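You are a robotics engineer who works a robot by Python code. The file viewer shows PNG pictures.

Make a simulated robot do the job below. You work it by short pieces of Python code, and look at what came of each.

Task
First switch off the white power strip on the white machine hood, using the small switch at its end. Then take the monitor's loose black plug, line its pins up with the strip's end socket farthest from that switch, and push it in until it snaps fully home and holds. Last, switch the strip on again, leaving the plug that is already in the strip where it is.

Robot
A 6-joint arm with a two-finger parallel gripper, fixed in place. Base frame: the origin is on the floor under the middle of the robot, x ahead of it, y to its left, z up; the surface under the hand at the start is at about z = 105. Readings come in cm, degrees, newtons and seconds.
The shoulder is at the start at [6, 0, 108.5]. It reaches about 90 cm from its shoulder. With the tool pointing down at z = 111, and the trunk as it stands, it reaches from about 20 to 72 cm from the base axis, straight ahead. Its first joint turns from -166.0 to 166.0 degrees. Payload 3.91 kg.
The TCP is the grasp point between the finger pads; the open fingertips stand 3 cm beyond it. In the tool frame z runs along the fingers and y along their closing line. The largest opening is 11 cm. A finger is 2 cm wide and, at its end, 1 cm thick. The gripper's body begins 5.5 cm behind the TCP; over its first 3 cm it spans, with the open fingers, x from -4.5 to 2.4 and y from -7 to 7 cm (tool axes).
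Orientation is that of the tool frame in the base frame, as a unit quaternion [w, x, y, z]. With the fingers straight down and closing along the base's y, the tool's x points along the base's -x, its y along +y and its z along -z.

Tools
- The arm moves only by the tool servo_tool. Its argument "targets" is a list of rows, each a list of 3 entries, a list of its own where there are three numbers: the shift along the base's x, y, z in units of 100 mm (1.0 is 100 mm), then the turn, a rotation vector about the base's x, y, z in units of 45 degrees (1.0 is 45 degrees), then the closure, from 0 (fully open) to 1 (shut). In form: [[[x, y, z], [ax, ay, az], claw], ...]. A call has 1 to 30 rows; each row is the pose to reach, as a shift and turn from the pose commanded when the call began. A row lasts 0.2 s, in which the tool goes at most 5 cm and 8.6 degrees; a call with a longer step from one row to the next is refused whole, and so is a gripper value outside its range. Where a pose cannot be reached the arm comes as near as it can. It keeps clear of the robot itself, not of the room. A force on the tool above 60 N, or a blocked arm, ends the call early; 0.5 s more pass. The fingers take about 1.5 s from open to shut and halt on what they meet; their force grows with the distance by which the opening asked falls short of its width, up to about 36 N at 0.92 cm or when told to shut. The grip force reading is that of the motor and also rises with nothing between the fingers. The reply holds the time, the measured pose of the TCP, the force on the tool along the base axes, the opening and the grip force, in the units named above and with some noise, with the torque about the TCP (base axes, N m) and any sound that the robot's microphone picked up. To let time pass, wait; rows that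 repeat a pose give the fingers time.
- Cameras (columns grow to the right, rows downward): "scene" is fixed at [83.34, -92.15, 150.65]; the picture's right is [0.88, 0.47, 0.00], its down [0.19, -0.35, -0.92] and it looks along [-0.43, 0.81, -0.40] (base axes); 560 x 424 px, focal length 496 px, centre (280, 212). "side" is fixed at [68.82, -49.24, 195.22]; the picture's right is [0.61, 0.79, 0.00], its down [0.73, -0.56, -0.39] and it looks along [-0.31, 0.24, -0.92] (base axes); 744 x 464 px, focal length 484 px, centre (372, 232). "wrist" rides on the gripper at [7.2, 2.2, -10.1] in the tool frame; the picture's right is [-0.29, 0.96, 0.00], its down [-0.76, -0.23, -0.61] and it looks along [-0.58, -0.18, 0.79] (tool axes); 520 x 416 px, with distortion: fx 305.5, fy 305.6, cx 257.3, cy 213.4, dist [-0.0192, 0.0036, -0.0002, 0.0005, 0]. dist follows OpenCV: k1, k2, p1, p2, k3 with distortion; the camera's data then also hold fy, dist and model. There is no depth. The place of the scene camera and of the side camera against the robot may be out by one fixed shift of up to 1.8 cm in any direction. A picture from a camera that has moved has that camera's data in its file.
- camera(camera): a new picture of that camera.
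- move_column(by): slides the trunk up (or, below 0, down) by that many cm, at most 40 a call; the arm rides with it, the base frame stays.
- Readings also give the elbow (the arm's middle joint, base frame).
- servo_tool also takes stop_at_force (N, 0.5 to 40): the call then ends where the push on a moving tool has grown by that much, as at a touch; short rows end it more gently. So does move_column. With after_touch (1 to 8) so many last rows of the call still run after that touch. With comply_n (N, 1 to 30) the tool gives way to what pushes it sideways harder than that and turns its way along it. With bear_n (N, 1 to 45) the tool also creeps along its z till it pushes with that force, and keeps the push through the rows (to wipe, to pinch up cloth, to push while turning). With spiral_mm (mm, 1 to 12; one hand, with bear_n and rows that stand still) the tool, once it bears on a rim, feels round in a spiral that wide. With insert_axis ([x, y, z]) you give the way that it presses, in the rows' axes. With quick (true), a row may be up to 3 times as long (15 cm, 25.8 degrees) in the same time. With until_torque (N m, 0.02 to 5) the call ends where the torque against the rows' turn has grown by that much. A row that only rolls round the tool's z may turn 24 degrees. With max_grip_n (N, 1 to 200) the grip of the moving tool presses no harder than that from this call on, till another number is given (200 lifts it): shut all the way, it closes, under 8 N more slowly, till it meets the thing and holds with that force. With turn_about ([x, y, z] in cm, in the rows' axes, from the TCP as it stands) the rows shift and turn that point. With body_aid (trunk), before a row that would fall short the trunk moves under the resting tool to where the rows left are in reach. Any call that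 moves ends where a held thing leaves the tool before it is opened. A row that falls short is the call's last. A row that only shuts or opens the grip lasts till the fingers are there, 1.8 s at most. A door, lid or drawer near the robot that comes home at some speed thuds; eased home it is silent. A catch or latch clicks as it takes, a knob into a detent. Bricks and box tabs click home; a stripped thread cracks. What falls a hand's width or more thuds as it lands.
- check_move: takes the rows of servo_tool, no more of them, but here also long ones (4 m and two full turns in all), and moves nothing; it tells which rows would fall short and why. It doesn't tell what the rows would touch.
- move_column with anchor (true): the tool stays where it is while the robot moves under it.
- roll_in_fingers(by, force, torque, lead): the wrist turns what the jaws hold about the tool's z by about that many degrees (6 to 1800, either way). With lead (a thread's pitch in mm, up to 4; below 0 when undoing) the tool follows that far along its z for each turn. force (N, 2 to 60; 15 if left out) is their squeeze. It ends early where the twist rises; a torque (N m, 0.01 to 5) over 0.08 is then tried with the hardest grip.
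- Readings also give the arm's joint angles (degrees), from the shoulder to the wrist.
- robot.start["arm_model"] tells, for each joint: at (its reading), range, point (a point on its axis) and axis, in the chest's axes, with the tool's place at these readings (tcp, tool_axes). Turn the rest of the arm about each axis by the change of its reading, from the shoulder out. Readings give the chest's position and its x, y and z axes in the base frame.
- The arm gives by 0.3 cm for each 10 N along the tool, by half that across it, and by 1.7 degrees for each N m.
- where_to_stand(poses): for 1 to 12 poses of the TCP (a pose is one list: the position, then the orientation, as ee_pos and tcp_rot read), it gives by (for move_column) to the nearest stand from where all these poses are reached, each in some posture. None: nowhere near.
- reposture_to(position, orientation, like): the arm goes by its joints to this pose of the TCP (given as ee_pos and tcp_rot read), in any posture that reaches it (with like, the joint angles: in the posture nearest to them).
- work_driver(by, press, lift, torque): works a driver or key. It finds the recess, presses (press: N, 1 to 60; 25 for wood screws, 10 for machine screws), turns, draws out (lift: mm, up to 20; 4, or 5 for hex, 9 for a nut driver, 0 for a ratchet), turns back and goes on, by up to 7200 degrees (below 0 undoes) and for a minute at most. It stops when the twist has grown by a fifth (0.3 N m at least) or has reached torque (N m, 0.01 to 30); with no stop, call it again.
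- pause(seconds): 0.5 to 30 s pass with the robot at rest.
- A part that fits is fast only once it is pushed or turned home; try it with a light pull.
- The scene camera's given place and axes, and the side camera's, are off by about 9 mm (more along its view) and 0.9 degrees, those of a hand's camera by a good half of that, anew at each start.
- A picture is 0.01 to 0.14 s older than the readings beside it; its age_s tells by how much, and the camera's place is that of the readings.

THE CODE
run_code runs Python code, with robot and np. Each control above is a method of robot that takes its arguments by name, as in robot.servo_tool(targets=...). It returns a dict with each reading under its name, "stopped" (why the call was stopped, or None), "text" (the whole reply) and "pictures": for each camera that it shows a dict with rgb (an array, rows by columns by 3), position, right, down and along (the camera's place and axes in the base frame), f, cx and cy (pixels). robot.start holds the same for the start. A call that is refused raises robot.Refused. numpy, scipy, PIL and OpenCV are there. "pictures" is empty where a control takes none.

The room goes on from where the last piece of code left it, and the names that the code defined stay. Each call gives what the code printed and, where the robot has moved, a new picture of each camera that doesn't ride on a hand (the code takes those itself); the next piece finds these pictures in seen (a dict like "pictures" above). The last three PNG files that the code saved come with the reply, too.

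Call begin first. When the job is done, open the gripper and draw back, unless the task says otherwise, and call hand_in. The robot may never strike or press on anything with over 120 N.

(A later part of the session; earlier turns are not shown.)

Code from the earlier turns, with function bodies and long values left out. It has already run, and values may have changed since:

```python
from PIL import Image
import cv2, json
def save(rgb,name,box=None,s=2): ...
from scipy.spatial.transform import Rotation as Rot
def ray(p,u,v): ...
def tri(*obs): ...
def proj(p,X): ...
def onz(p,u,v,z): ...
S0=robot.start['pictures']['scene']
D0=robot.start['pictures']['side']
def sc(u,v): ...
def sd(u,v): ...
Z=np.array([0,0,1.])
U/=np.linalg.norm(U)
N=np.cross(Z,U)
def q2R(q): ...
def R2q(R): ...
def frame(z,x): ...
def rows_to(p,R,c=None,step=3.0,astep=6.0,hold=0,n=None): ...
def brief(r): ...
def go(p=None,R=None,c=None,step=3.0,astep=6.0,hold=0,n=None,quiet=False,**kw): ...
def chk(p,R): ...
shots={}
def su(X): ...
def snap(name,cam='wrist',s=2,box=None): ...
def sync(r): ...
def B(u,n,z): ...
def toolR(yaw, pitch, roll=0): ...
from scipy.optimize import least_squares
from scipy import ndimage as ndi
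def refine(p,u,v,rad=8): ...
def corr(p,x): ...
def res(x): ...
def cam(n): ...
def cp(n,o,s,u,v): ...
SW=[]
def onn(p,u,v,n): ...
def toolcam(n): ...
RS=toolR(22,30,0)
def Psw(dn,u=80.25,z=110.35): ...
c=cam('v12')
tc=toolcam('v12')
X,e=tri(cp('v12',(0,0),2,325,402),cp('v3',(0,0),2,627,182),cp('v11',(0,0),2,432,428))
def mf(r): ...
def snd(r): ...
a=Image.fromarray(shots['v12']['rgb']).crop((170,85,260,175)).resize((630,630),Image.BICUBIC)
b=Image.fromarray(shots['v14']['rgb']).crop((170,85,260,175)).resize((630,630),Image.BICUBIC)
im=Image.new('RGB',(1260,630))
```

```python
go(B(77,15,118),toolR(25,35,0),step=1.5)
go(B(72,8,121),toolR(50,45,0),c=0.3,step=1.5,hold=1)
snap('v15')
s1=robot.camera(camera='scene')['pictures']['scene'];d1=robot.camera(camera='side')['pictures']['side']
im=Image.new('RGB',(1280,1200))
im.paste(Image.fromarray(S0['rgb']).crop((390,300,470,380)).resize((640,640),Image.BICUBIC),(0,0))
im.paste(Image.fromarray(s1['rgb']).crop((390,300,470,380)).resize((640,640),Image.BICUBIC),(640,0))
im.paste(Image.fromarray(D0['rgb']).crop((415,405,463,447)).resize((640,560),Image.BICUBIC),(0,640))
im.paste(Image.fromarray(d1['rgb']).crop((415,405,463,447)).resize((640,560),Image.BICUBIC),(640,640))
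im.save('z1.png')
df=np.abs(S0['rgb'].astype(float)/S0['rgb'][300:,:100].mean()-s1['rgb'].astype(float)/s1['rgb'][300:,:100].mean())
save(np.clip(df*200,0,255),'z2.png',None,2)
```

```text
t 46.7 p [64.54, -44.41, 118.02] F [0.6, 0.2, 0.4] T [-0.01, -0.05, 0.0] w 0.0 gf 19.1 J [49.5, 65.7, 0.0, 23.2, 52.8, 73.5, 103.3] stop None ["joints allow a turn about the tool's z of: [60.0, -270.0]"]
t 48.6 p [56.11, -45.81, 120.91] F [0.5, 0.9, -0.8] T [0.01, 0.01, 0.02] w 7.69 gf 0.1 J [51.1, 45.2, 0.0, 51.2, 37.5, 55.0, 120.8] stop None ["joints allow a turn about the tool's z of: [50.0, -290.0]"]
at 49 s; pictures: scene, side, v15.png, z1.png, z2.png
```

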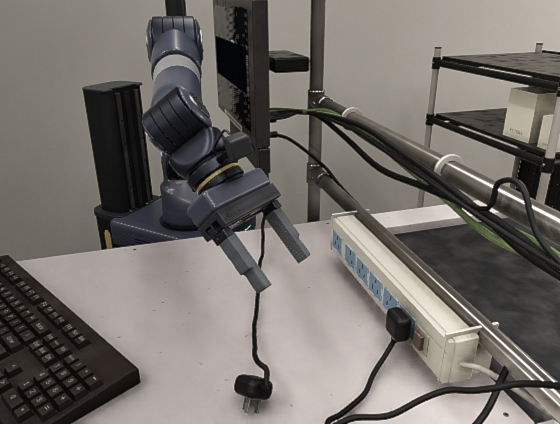

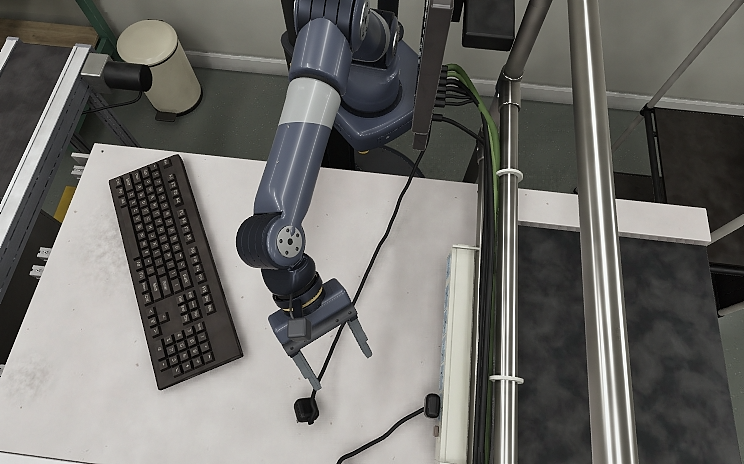

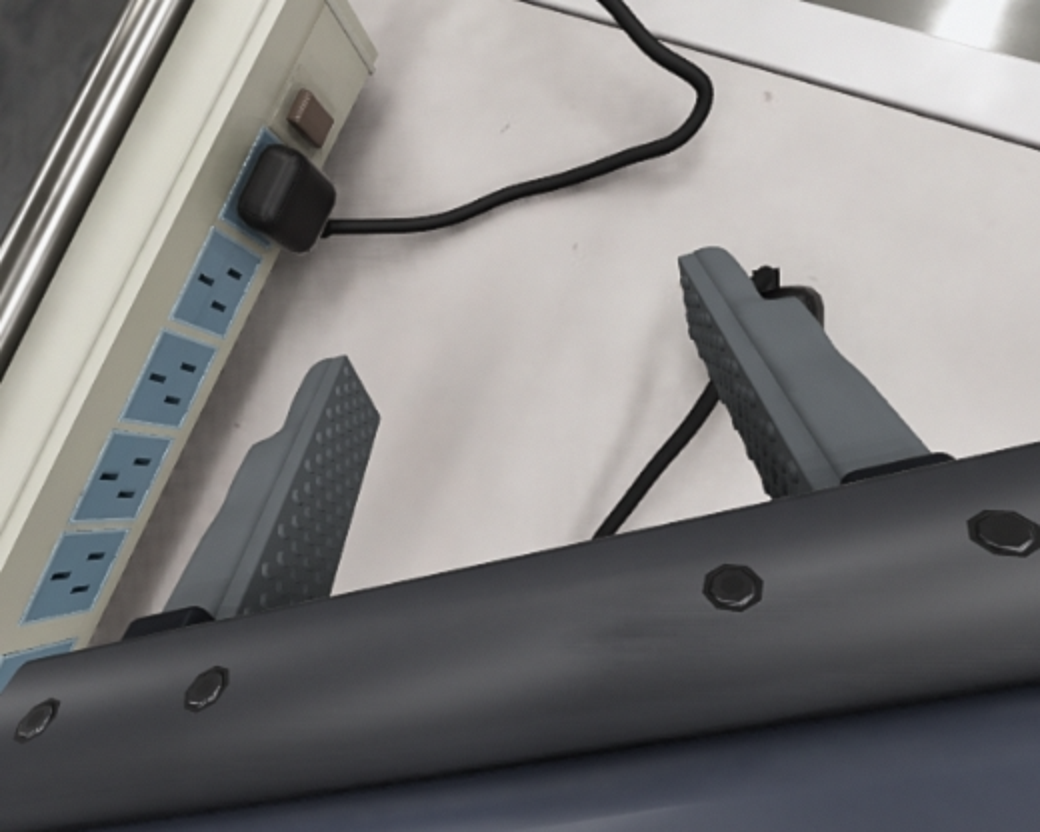

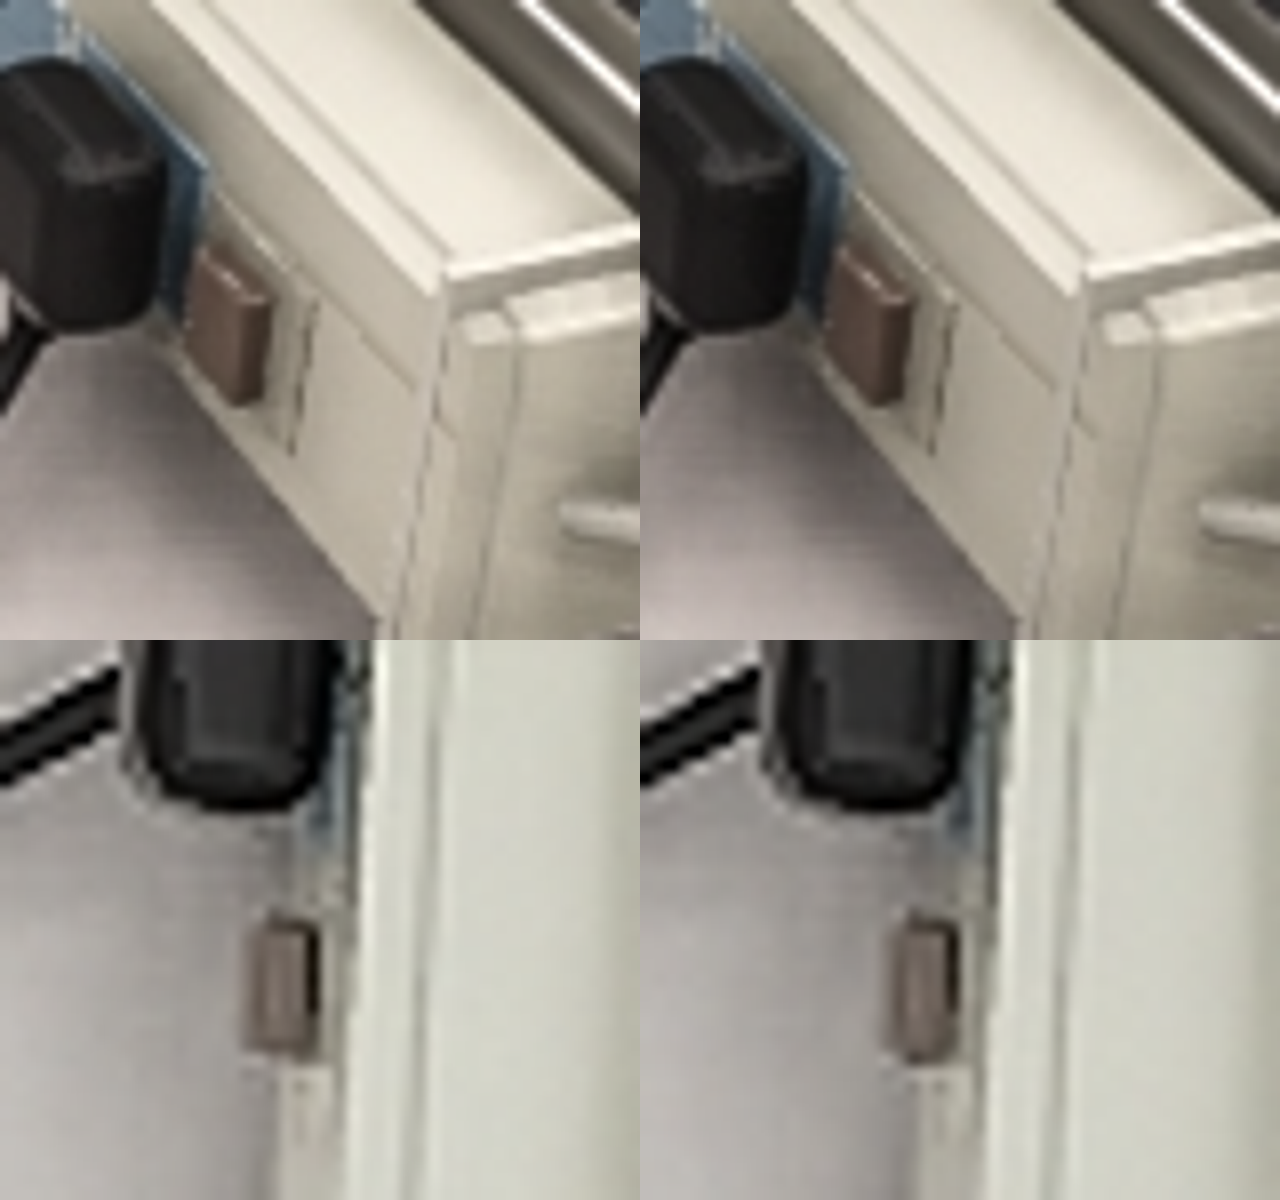

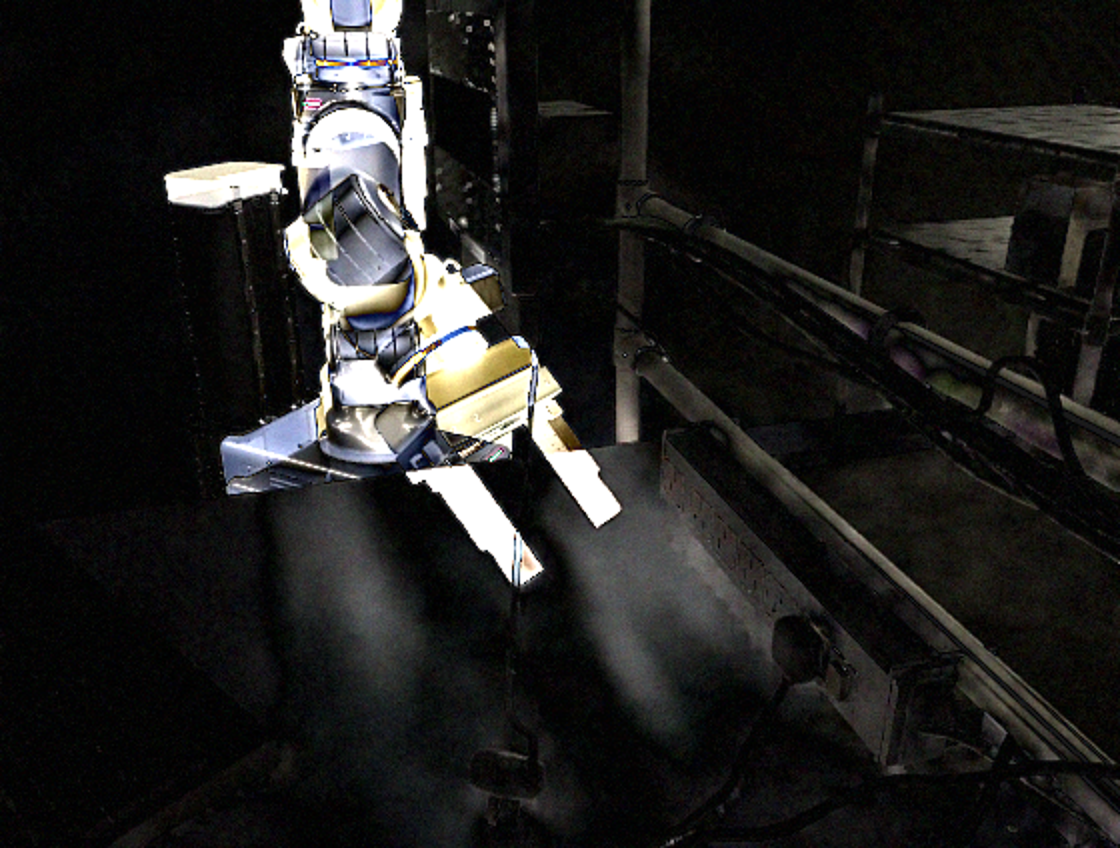

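```python
PL=B(80.2,3.9,108.3)
def aim(X,R,s): return X-R[:,2]*s
for nme,(y,p,s) in {'p1':(60,50,10),'p2':(90,40,10),'p3':(120,45,10)}.items():
    R=toolR(y,p,0);P=aim(PL,R,s)+Z*1
    go(P,R,c=0.1,step=1.5,hold=2);snap(nme,s=0)
    uv=proj(cam(nme),PL);print(uv)
    o=(int(uv[0])-70,int(uv[1])-60);shots[nme]['o']=o
    g=(shots[nme]['rgb']/255.)**0.6*255
    save(g,nme+'.png',(o[0],o[1],o[0]+140,o[1]+120),6)
```

```text
t 50.4 p [52.61, -52.78, 116.79] F [-0.2, 0.0, 0.1] T [0.0, 0.01, 0.01] w 9.91 gf 0.1 J [55.3, 51.5, 0.0, 45.3, 30.0, 54.2, 129.1] stop None ['mean force: [0.16, -0.15, -0.17]', "joints allow a turn about the tool's z of: [40.0, -300.0]"]
[256.7  123.95]
t 52.3 p [53.35, -49.24, 115.51] F [0.2, 0.2, 0.6] T [-0.01, -0.01, -0.01] w 9.91 gf 0.1 J [46.9, 42.1, 0.0, 68.6, 7.4, 19.6, 171.7] stop None ['out of reach, approached as far as the arm can: row 7 (row 7: joint 6 at its end (1 is at the shoulder); short by 0.3 cm and 2.0 degrees)', "joints allow a turn about the tool's z of: [0.0, -340.0]"]
[257.2  126.07]
RESYNC
t 52.5 p [53.35, -49.24, 115.5] F [-0.3, 0.1, 0.1] T [0.01, -0.01, 0.0] w 9.91 gf 0.0 J [46.9, 42.1, 0.0, 68.6, 7.5, 19.6, 171.6] stop None ['out of reach, approached as far as the arm can: row 1 (row 1: joint 6 at its end (1 is at the shoulder); short by 0.7 cm and 5.0 degrees)', "joints allow a turn about the tool's z of: [0.0, -340.0]"]
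[257.15 125.76]
at 53 s; pictures: scene, side, p1.png, p2.png, p3.png
```

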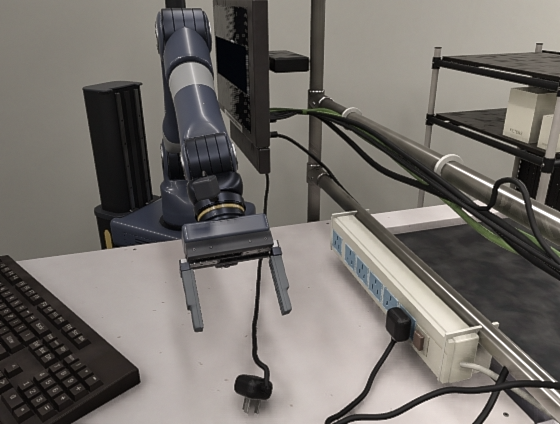

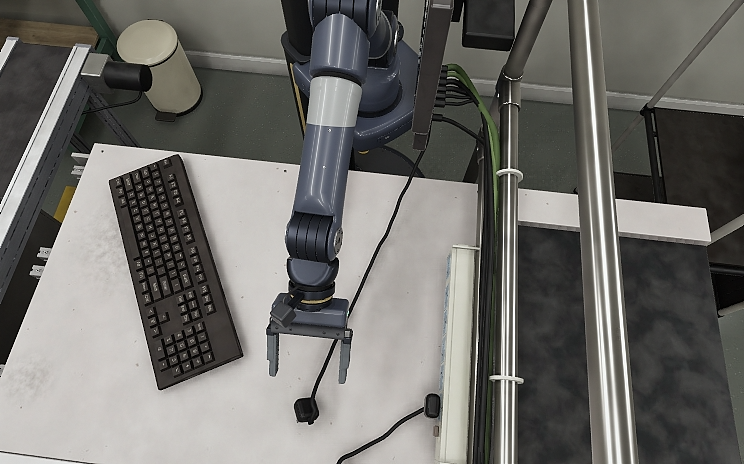

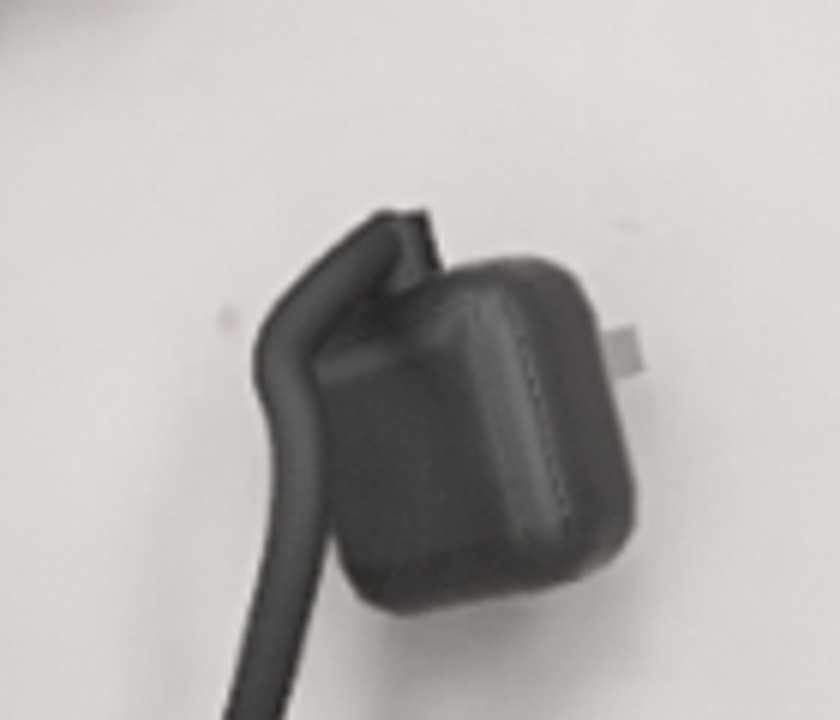

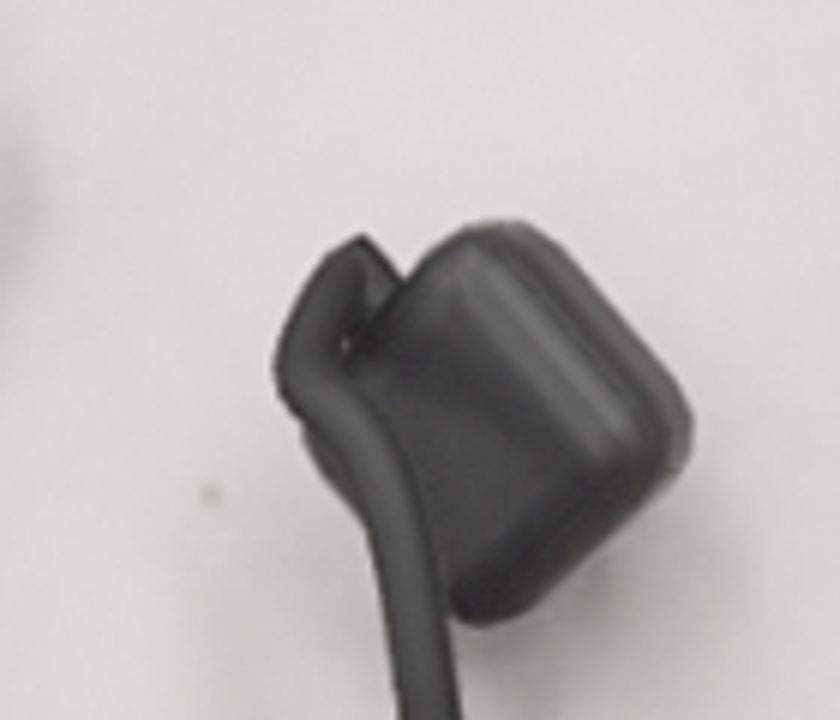

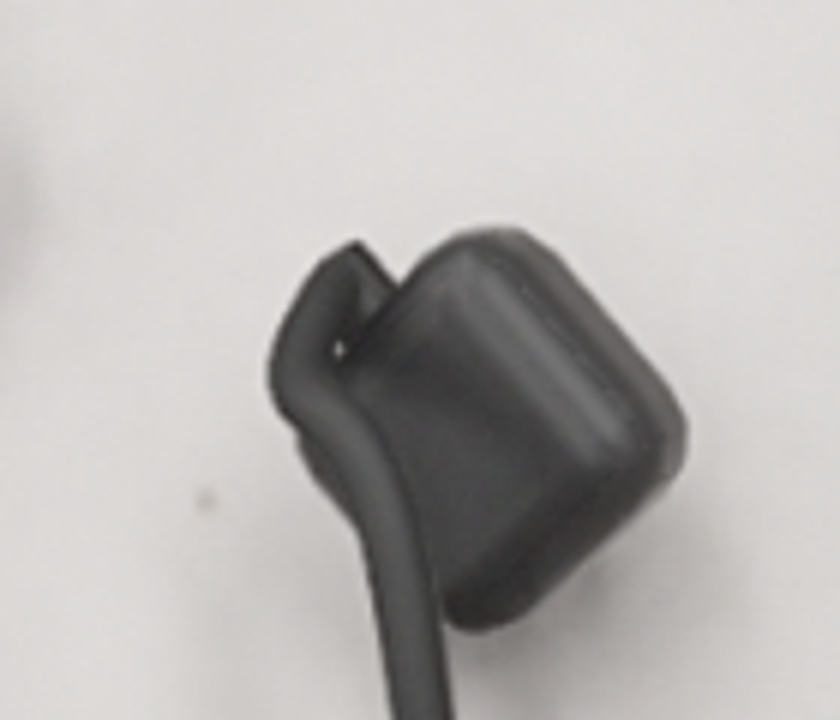

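```python
go(B(72,2,120),toolR(65,52,0),step=1.5)
go(B(73,1,120),toolR(62,55,270),astep=7.5)
R=toolR(60,55,180)
go(aim(PL,R,10),R,astep=7.5,hold=2)
def pz(nme,X=None,half=(70,60),s=6,gam=0.6):
    X=PL if X is None else X
    snap(nme,s=0);uv=proj(cam(nme),X)
    o=(max(0,int(uv[0])-half[0]),max(0,int(uv[1])-half[1]));shots[nme]['o']=o;shots[nme]['s']=s
    g=(shots[nme]['rgb']/255.)**gam*255
    save(g,nme+'.png',(o[0],o[1],o[0]+2*half[0],o[1]+2*half[1]),s);print(nme,uv,o)
pz('p4')
R=toolR(45,48,180)
go(aim(PL,R,8),R,step=1.5,hold=2);pz('p5')
R=toolR(100,52,180)
go(aim(PL,R,9)+Z*.5,R,step=1.5,hold=2);pz('p6')
```

```text
t 54.1 p [51.84, -50.18, 119.95] F [1.0, 0.5, 0.3] T [-0.03, -0.03, 0.0] w 9.91 gf 0.0 J [53.3, 45.2, 0.0, 50.0, 24.2, 54.1, 138.7] stop None ["joints allow a turn about the tool's z of: [30.0, -310.0]"]
t 57.2 p [51.89, -51.39, 120.08] F [0.2, 0.3, 0.0] T [0.01, 0.01, 0.01] w 9.91 gf 0.1 J [53.9, 48.8, 0.0, 42.6, 22.6, 61.0, 47.6] stop None ["joints allow a turn about the tool's z of: [120.0, -220.0]"]
t 60.4 p [53.42, -53.13, 116.73] F [0.3, -1.2, -0.5] T [0.01, 0.01, 0.0] w 9.91 gf 0.0 J [54.1, 54.9, 0.0, 37.5, 24.2, 61.0, -45.2] stop None ['mean force: [0.04, 0.09, -0.11]', "joints allow a turn about the tool's z of: [210.0, -120.0]"]
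p4 [258.8  112.43] (188, 52)
t 61.8 p [53.59, -54.56, 114.47] F [-0.8, -0.4, 0.0] T [-0.01, 0.01, 0.02] w 9.91 gf 0.1 J [58.3, 61.5, 0.0, 31.6, 38.1, 66.7, -66.8] stop None ['mean force: [0.33, 0.19, 0.26]', "joints allow a turn about the tool's z of: [240.0, -100.0]"]
p5 [259.32 128.39] (189, 68)
t 64.3 p [55.82, -50.03, 116.14] F [0.3, 0.1, -0.6] T [-0.01, 0.01, -0.01] w 9.91 gf 0.1 J [42.8, 48.7, 0.0, 50.8, -11.6, 43.5, 18.6] stop None ['mean force: [-0.14, 0.48, 0.04]', "joints allow a turn about the tool's z of: [150.0, -190.0]"]
p6 [256.53 112.33] (186, 52)
at 64 s; pictures: scene, side, p4.png, p5.png, p6.png
```

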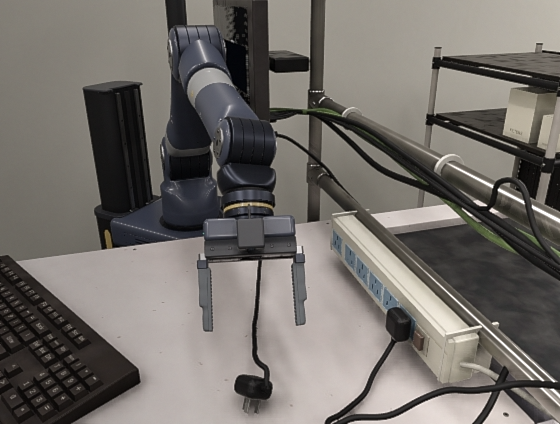

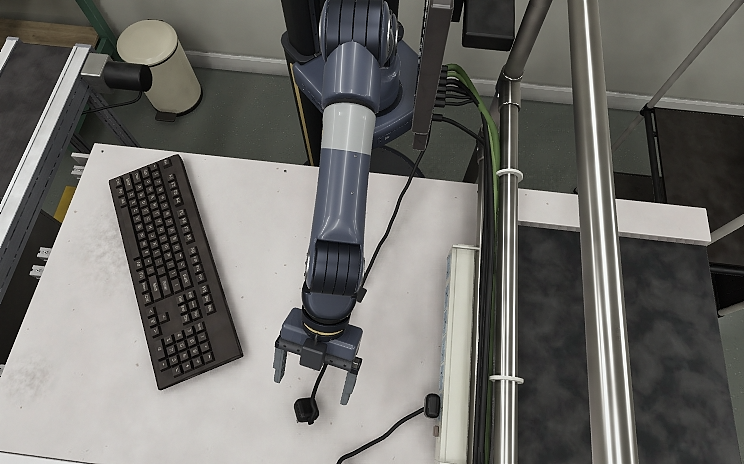

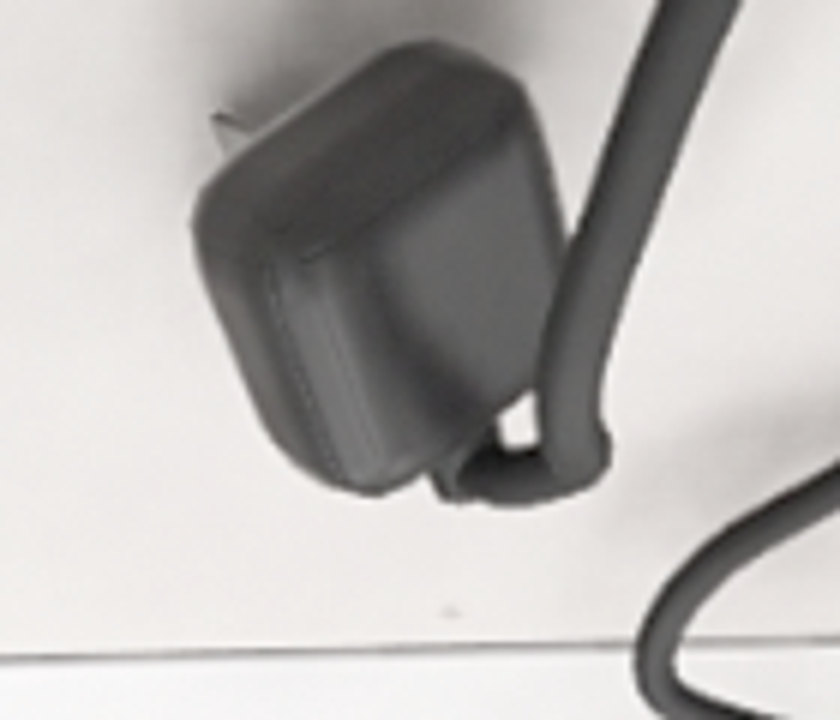

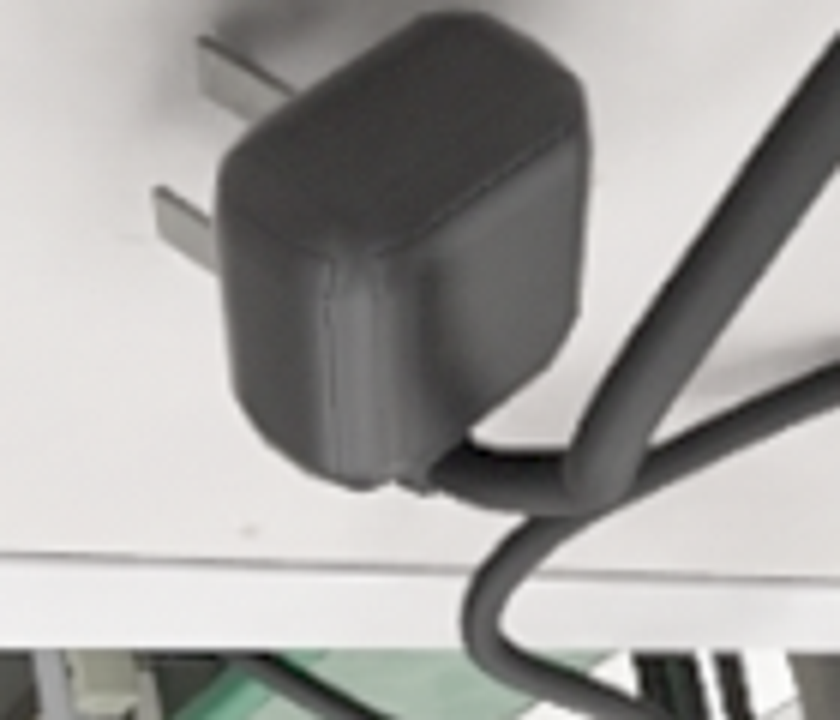

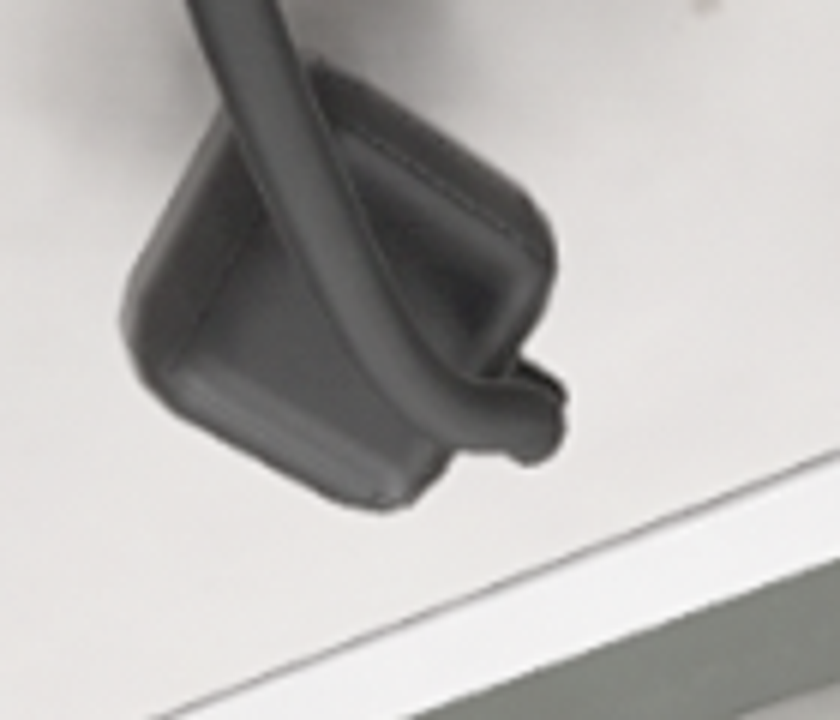

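```python
sil={'p1':[(470,262),(520,256),(565,266),(592,310),(612,400),(634,490),(630,540),(590,573),(500,596),(405,614),(360,598),(340,560)],
'p2':[(425,258),(465,228),(515,222),(555,250),(620,325),(680,395),(692,430),(675,472),(600,542),(530,608),(480,628),(455,615),(325,472)],
'p4':[(430,40),(480,55),(525,85),(548,160),(565,230),(490,420),(380,495),(320,482),(270,435),(230,340),(194,230),(210,185),(280,122),(380,52)],
'p5':[(440,12),(490,17),(570,70),(592,120),(590,220),(578,315),(545,370),(500,405),(360,490),(300,470),(240,405),(222,290),(218,180),(245,132),(330,75)],
'p6':[(320,58),(420,120),(520,190),(556,260),(535,325),(440,475),(390,512),(340,505),(240,450),(160,400),(122,320),(170,210),(215,120)]}
def snapedge(n,u,v,cu,cv):
    p=shots[n];o=p['o'];s=p.get('s',6)
    x=np.array([o[0]+(u+.5)/s-.5,o[1]+(v+.5)/s-.5]);d=np.array([u-cu,v-cv],float);d/=np.linalg.norm(d)
    ts=np.linspace(-2.5,2.5,51);g=ndi.map_coordinates(p['rgb'].astype(float).mean(2),[x[1]+ts*d[1],x[0]+ts*d[0]],order=1)
    if g[-1]-g[0]<25: return x
    th=(g[:6].mean()+g[-6:].mean())/2;i=np.argmin(np.abs(g-th));return x+ts[i]*d
def silpts(n,pts):
    c=np.mean(pts,0);return np.array([snapedge(n,u,v,*c) for u,v in pts])
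SP={n:silpts(n,p) for n,p in sil.items()}
def sdbox(Q,h,r):
    q=np.abs(Q)-(h-r);return np.linalg.norm(np.maximum(q,0),axis=-1)+np.minimum(q.max(-1),0)-r
def raydist(o,D,C,Rp,h,r):
    t0=(C-o)@D.T;ts=t0[:,None]+np.linspace(-3,3,241)[None]
    Q=(o+ts[...,None]*D[:,None]-C)@Rp
    return sdbox(Q,h,r).min(1)
RY={n:(cam(n)['position'],np.array([ray(cam(n),*x)[1] for x in SP[n]])) for n in SP}
def plugR(yaw,t1=0,t2=0):
    h=np.cos(np.radians(yaw))*N+np.sin(np.radians(yaw))*U
    return frame(-Z,-h)@Rot.from_rotvec([t1,t2,0],degrees=True).as_matrix()   # x: earth side, z: pins
def resp(x):
    C=B(*x[:3]);Rp=plugR(*x[3:6]);out=[]
    for i,n in enumerate(RY):
        o,D=RY[n];out.append(raydist(o+x[10+3*i:13+3*i],D,C,Rp,x[6:9],x[9])/0.03)
    return np.concatenate(out+[x[10:]/0.1])
x0=np.r_[80.2,3.9,108.3,60,0,0,1.7,1.7,1.0,.5,np.zeros(15)]
s=least_squares(resp,x0,loss='soft_l1',diff_step=None,x_scale=np.r_[[.1]*3,[1]*3,[.1]*19])
print(s.x[:10],s.x[10:],np.sqrt(np.mean(s.fun**2)));PF=s.x.copy()
def pc(n,u,v): return cp(n,shots[n]['o'],shots[n].get('s',6),u,v)
print('stub end',su(tri(pc('p1',405,212),pc('p2',345,250),pc('p4',465,490))[0]))
X,e=tri(pc('p1',285,360),pc('p2',305,372),pc('p4',578,450),pc('p5',600,480),pc('p6',440,410));print('bend',su(X),e,(X-B(*PF[:3]))@plugR(*PF[3:6]))
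X,e=tri(pc('p4',215,116),pc('p5',200,38));print('earth tip',su(X),e,(X-B(*PF[:3]))@plugR(*PF[3:6]))
```

```text
[ 79.56   3.38 107.75  59.6   -3.08  -2.68   1.57   1.65   1.18  -0.3 ] [ 0.03  0.06 -0.03  0.04 -0.03  0.06  0.06 -0.21 -0.01  0.04  0.08  0.06
  0.05  0.02  0.03] 3.2723740215155024
stub end [ 81.59   4.5  108.92]
bend [ 79.23   4.77 110.05] [0.3  0.26 0.14 0.11 0.65] [-0.53  1.48 -2.2 ]
earth tip [ 80.25   2.09 104.84] [0.05 0.05] [ 0.19 -1.62  2.82]
at 64 s; pictures: none, as the robot has not moved
```

```python
def raydist(o,D,C,Rp,h,r):
    t0=(C-o)@D.T;ts=t0[:,None]+np.linspace(-3,3,601)[None]
    Q=(o+ts[...,None]*D[:,None]-C)@Rp
    return sdbox(Q,h,r).min(1)
lb=np.full(25,-np.inf);ub=np.full(25,np.inf);lb[9]=0.2;ub[9]=0.95
x0=np.r_[79.7,3.4,107.8,60,0,0,1.7,1.7,1.05,.6,np.zeros(15)]
s=least_squares(resp,x0,bounds=(lb,ub),loss='soft_l1',x_scale=np.r_[[.1]*3,[1]*3,[.1]*19])
print(s.x[:10],s.x[10:],np.sqrt(np.mean(s.fun**2)));PF=s.x.copy();print(s.fun[:-15].round(1))
def boxpts(h,r,n=4000):
    rs=np.random.RandomState(0);d=rs.randn(n,3)**3;d/=np.linalg.norm(d,axis=1)[:,None]
    return np.sign(d)*(h-r)+d*r
def overlay(n,C,Rp,h,r,extra=[],dx=0,c=None):
    p=shots[n];o=p['o'];sc_=p.get('s',6);c=dict(cam(n) if c is None else c);c['position']=c['position']+dx
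    im=cv2.imread(n+'.png')
    P=np.array([proj(c,C+Rp@q) for q in boxpts(h,r,1500)]);P=(P-o+.5)*sc_-.5
    cv2.polylines(im,[cv2.convexHull(P.astype(np.int32))],True,(0,0,255),1)
    for a,b in extra:
        A=((np.array([proj(c,C+Rp@np.array(a)),proj(c,C+Rp@np.array(b))])-o+.5)*sc_-.5).astype(int);cv2.line(im,tuple(map(int,A[0])),tuple(map(int,A[1])),(255,128,0),1)
    if n in SP:
        for x in SP[n]: cv2.circle(im,tuple(map(int,(x-o+.5)*sc_-.5)),4,(0,255,0),1)
    return im
ims=[overlay(n,B(*PF[:3]),plugR(*PF[3:6]),PF[6:9],PF[9],dx=PF[10+3*i:13+3*i]) for i,n in enumerate(RY)]
cv2.imwrite('z1.png',cv2.resize(np.vstack([np.hstack(ims[:3]),np.hstack(ims[3:]+[ims[0]*0])]),None,fx=.6,fy=.6,interpolation=cv2.INTER_AREA))
```

```text
[ 79.51   3.41 107.63  67.08  32.59 -20.17   1.85   1.84   1.17   0.85] [-0.11  0.05  0.03  0.02  0.06  0.02 -0.02 -0.05 -0.13  0.02 -0.03  0.01
  0.06 -0.02  0.02] 0.5213761877705307
[-0.1 -1.1  0.   0.5  0.1 -0.3  0.  -0.5 -1.2  0.   0.3 -0.2 -0.5  0.6
 -0.4 -0.2  0.1 -0.4  0.4  0.2 -1.   0.   0.8 -1.2 -0.   0.3  0.   0.1
  0.4 -0.6  2.1 -0.4  0.4 -0.2  0.3 -0.1 -0.1  0.5 -0.1 -0.1  0.9  0.
 -0.8  0.2  0.3 -0.1 -0.1 -0.1  0.6 -0.1  0.  -0.3 -0.2  0.1 -0.6  0.1
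  0.4 -0.3  0.4  0.1  0.2 -0.2  0.5 -0.6  0.   0.3  0.6]
at 64 s; pictures: z1.png
```

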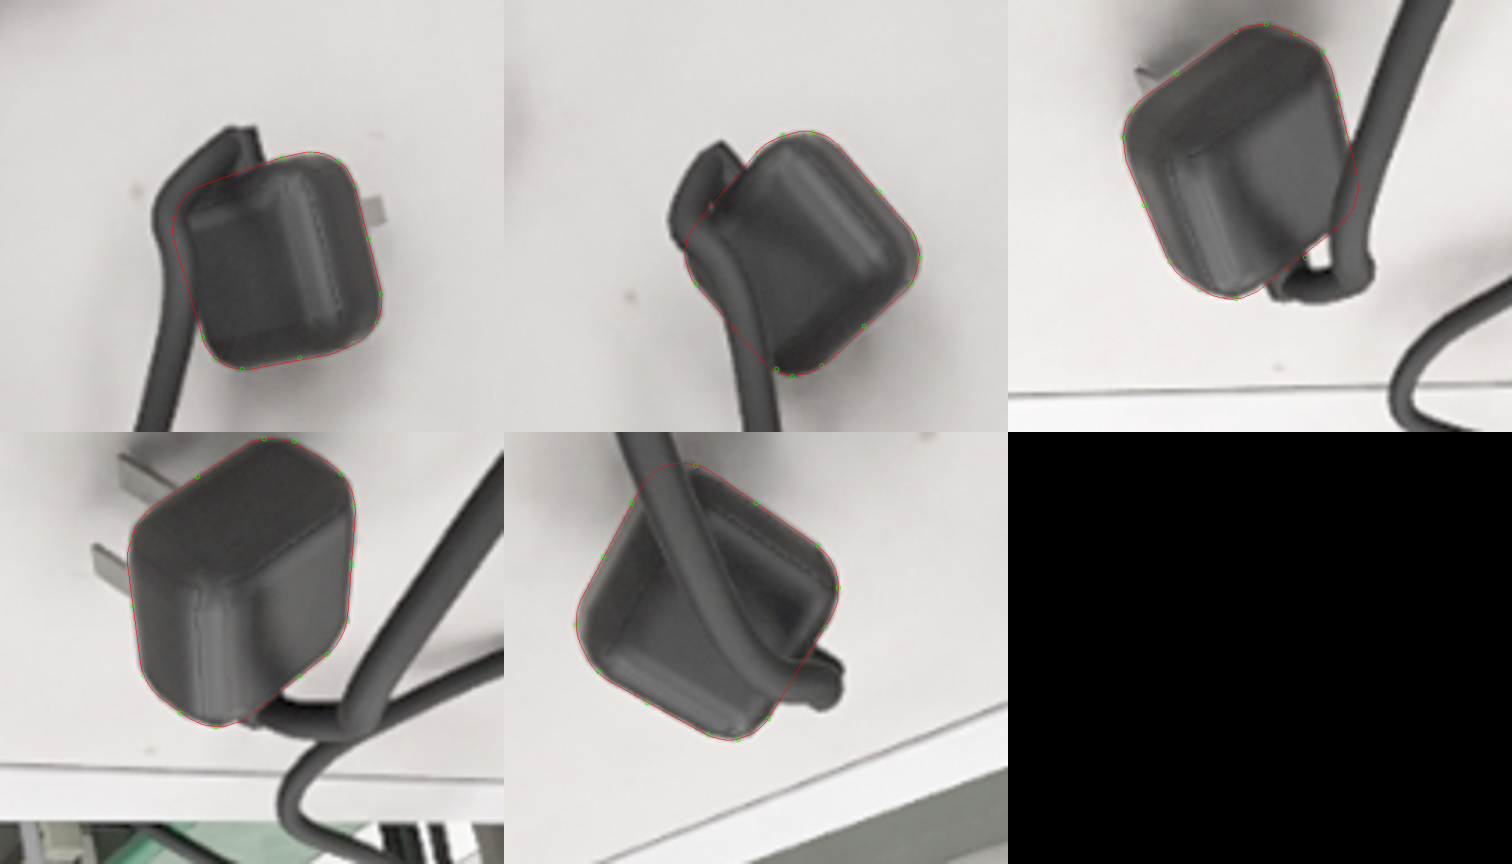

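```python
Mu=np.column_stack([U,N,Z])
CP=B(*PF[:3]);RP=plugR(*PF[3:6]);HP=PF[6:9];rP=PF[9]
print('e',su(RP[:,0]),'a',su(RP[:,1]),'p',su(RP[:,2]))
print('lowest body z',min((CP+RP@q)[2] for q in boxpts(HP,rP)))
def pcd(n,u,v):
    c,uu,vv=pc(n,u,v);i=list(RY).index(n);c=dict(c);c['position']=c['position']+PF[10+3*i:13+3*i];return c,uu,vv
for nme,ob in {'pinA':[('p4',215,116),('p5',156,188)],'pinA2':[('p4',215,116),('p5',200,38)],'p1pin':[('p1',646,372),('p5',156,188)],'stub':[('p1',405,212),('p2',345,250),('p4',465,490),('p6',545,410)],'bend':[('p1',285,360),('p2',305,372),('p4',578,450),('p5',600,480)]}.items():
    X,e=tri(*[pcd(*o) for o in ob]);print(nme,su(X),e,(X-CP)@RP)
print('dirt',su(tri(pc('p1',228,318),pc('p2',210,492),pc('p4',450,612),pc('p5',250,531))[0]))
print('screw',su(tri(cp('v11',(0,0),2,629,227),cp('v12',(0,0),2,612,87),cp('v13',(0,0),2,643,116))[0]))
pins=[((x,y,1.1),(x,y,3.1)) for x,y in [(0.8,0),(-0.48,.79),(-0.48,-.79)]]
ims=[overlay(n,CP,RP,HP,rP,pins,dx=PF[10+3*i:13+3*i]) for i,n in enumerate(RY)]
g=(S0['rgb']/255.)**.6*255
save(g,'z2.png',(220,355,290,424),12)
cv2.imwrite('z1.png',cv2.resize(np.vstack([np.hstack(ims[:3]),np.hstack(ims[3:]+[ims[0]*0])]),None,fx=.6,fy=.6,interpolation=cv2.INTER_AREA))
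```

```text
e [-0.83 -0.45 -0.33] a [-0.24  0.82 -0.53] p [ 0.51 -0.36 -0.78]
lowest body z 105.67879741665787
pinA [ 79.16   1.18 106.79] [0.69 0.69] [ 1.58 -1.29  1.28]
pinA2 [ 80.03   1.95 105.03] [0. 0.] [1.08 0.06 2.82]
p1pin [ 81.24   1.79 105.93] [0.04 0.04] [-0.14 -0.84  2.78]
stub [ 81.75   4.63 108.54] [0.1  0.06 0.15 0.12] [-2.71 -0.02 -0.02]
bend [ 79.45   4.99 109.92] [0.03 0.1  0.08 0.08] [-1.42  0.1  -2.4 ]
dirt [ 79.79   4.22 110.63]
screw [ 89.2   30.91 105.52]
at 64 s; pictures: z2.png, z1.png
```

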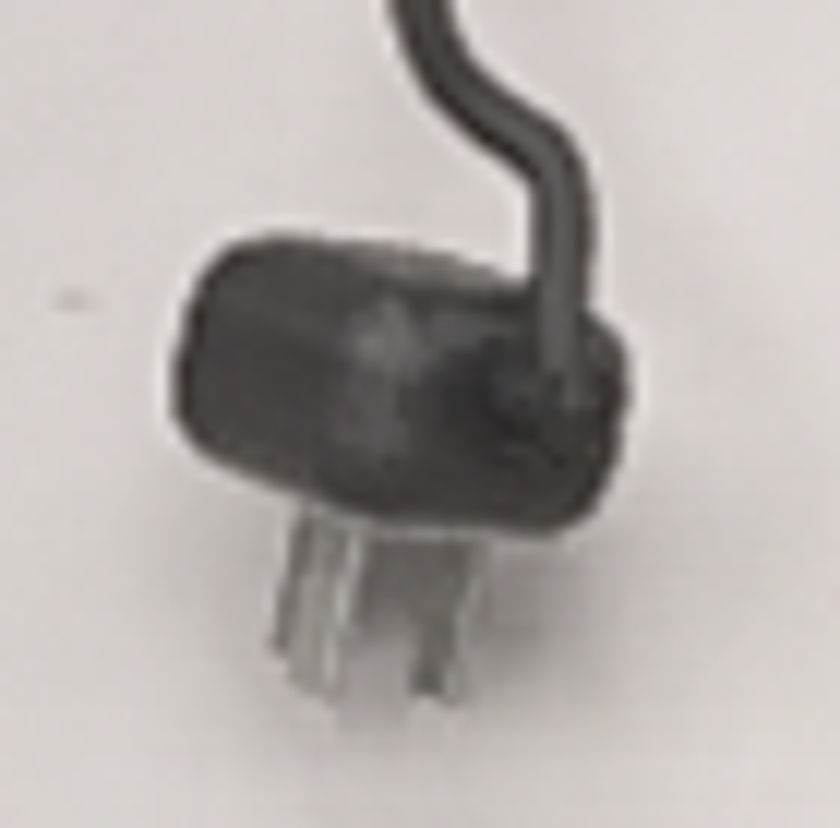

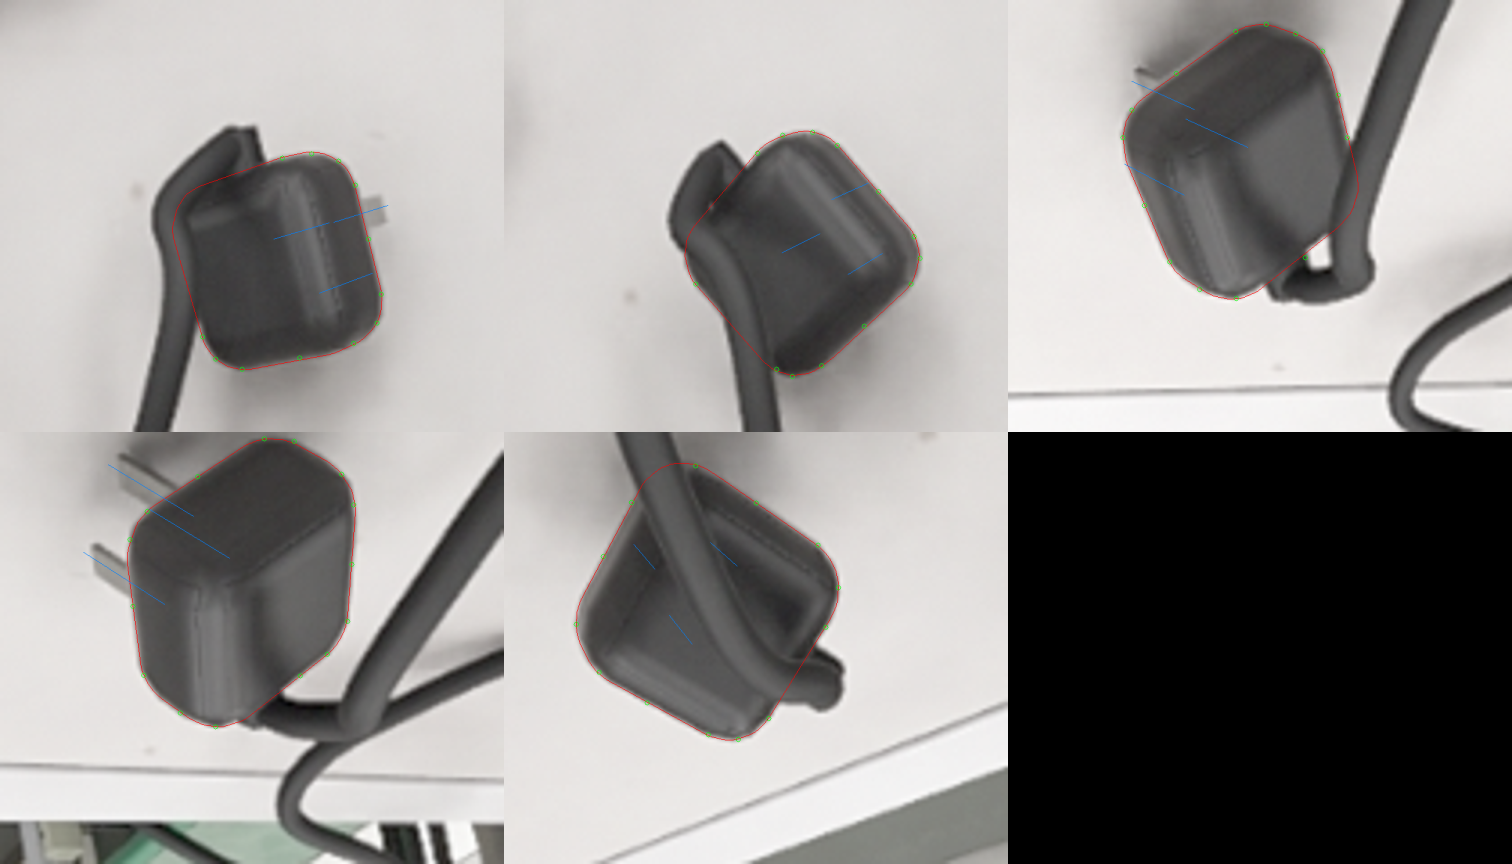

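```python
from PIL import ImageDraw
im=Image.new('RGB',(1560,832))
for i,n in enumerate(['p1','p2','p4','p5','p6','v1']): im.paste(Image.fromarray(shots[n]['rgb']),(520*(i%3),416*(i//3)))
im.save('z1.png')
# cable from the fixed cameras
def trace(p,v0,v1,u0):
    g=p['rgb'].astype(float).mean(2);out=[];u=u0
    for v in range(v0,v1,-1):
        a=int(round(u))-4;seg=g[v,a:a+9];wg=np.clip(seg.max()-seg-30,0,None)**2
        if wg.sum()==0: break
        u=a+(wg*np.arange(9)).sum()/wg.sum();out.append((u,v))
    return np.array(out)
cs=trace(S0,356,235,255);cd=trace(D0,392,180,315)
off=CP-tri(sc(212,822),sd(185,758))[0];print('off',su(off))
CAB=[]
for u,v in cd[::12]:
    r_=[tri((D0,u,v),(S0,a,b)) for a,b in cs];X,e=min(r_,key=lambda t:abs(t[1].sum()-0.0));
    # allow for the known miss between the two cameras
    CAB.append(X+off);print(su(X+off),e)
```

```text
off [-1.52 -0.38 -2.44]
[ 77.3    5.29 120.73] [0. 0.]
[ 75.93   6.13 124.43] [0.03 0.03]
[ 74.19   6.51 123.55] [0.08 0.08]
[ 72.39   6.89 122.65] [0.14 0.14]
[ 70.5    7.29 121.71] [0.21 0.21]
[ 68.52   7.71 120.73] [0.28 0.28]
[ 66.4    8.23 119.64] [0.28 0.28]
[ 64.17   8.77 118.51] [0.3 0.3]
[ 61.85   9.3  117.34] [0.34 0.34]
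[ 59.42   9.85 116.12] [0.39 0.39]
[ 56.88  10.4  114.85] [0.47 0.47]
[ 54.19  10.99 113.51] [0.54 0.54]
[ 51.31  11.65 112.05] [0.59 0.59]
[ 48.14  12.51 110.41] [0.52 0.52]
[ 44.95  13.21 108.82] [0.6 0.6]
[ 41.58  13.93 107.14] [0.72 0.72]
[ 38.1   14.58 105.44] [0.92 0.92]
[ 34.13  15.56 103.41] [0.92 0.92]
at 64 s; pictures: z1.png
```

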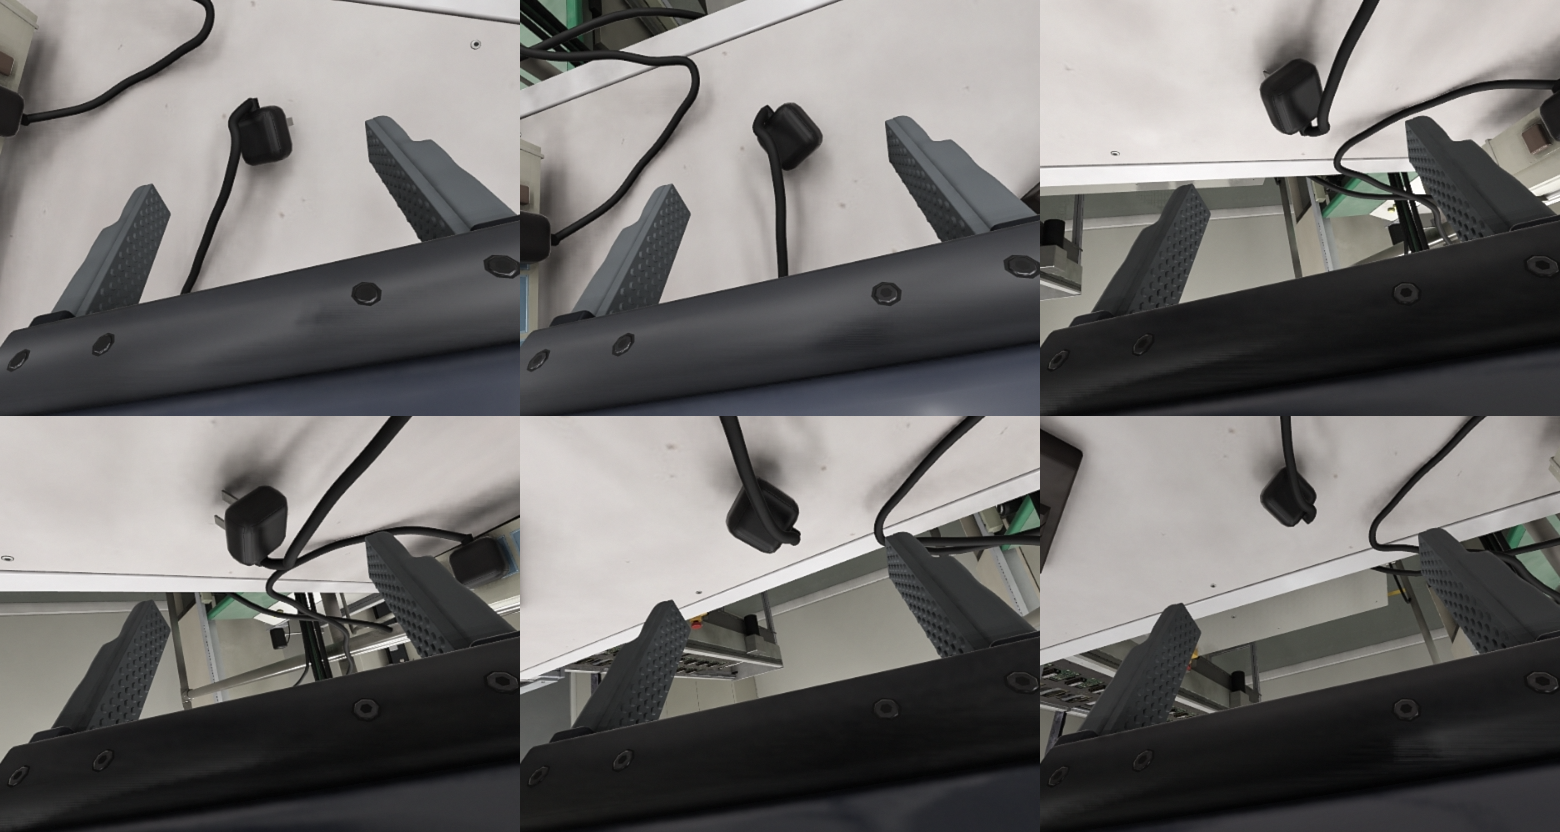

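```python
def trace2(n,v0,v1,u0):
    g=shots[n]['rgb'].astype(float).mean(2);out=[];u=u0
    for v in range(v0,v1,1 if v1>v0 else -1):
        a=int(round(u))-18;seg=g[v,a:a+37];wg=(seg<75)*1.
        if wg.sum()==0: break
        u=a+(wg*np.arange(37)).sum()/wg.sum();out.append((u,v))
    return np.array(out)
t1=trace2('p1',172,285,230);t2=trace2('p2',175,268,259)
t5=trace2('p5',120,0,303);t4=trace2('p4',60,0,299);t6=trace2('p6',55,0,223)
c1,c2,c5,c4,c6=[cam(n) for n in('p1','p2','p5','p4','p6')]
CAB=[]
for u,v in t1[::10]:
    o,d=ray(c1,u,v);best=[]
    for z in np.arange(105,113,0.05):
        X=o+d*(z-o[2])/d[2];x=proj(c2,X)
        best.append((abs(np.interp(x[1],t2[:,1],t2[:,0])-x[0])+ (100 if x[1]>290 else 0),X))
    e,X=min(best,key=lambda t:t[0]);CAB.append(X)
    x5=proj(c5,X)
    print(su(X),round(e,1),(X-CP)@RP,x5,np.interp(x5[1],t5[::-1,1],t5[::-1,0]).round(1))
```

```text
[ 76.36   4.03 110.8 ] 0.0 [ 1.29 -0.41 -4.31] [313.46 134.14] 303.0
[ 75.76   4.25 110.15] 0.1 [ 1.9   0.26 -4.18] [321.63 116.28] 305.7
[ 75.1    4.35 109.9 ] 0.1 [ 2.48  0.63 -4.35] [331.25 104.29] 314.0
[ 74.43   4.39 109.95] 0.0 [ 3.01  0.79 -4.75] [342.67  96.84] 319.1
[ 73.72   4.58 109.7 ] 0.0 [ 3.59  1.26 -4.98] [356.01  83.05] 329.0
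[ 72.96   4.87 109.1 ] 0.0 [ 4.28  1.98 -4.99] [369.83  61.22] 347.8
[ 72.18   5.1  108.55] 0.0 [ 5.    2.66 -5.04] [384.62  38.56] 368.4
[ 71.4    5.26 108.35] 0.0 [ 5.64  3.08 -5.34] [401.79  21.19] 383.3
[ 70.64   5.36 108.35] 0.0 [ 6.22  3.34 -5.75] [420.58   6.55] 394.9
[ 69.59   5.85 107.1 ] 0.0 [ 7.28  4.65 -5.48] [442.55 -39.  ] 400.0
[ 69.42   5.11 109.3 ] 4.4 [ 7.04  2.93 -7.03] [459.43  -2.56] 400.0
[ 69.41   4.43 111.6 ] 8.2 [ 6.6   1.16 -8.6 ] [476.12  48.67] 359.3
at 64 s; pictures: none, as the robot has not moved
```

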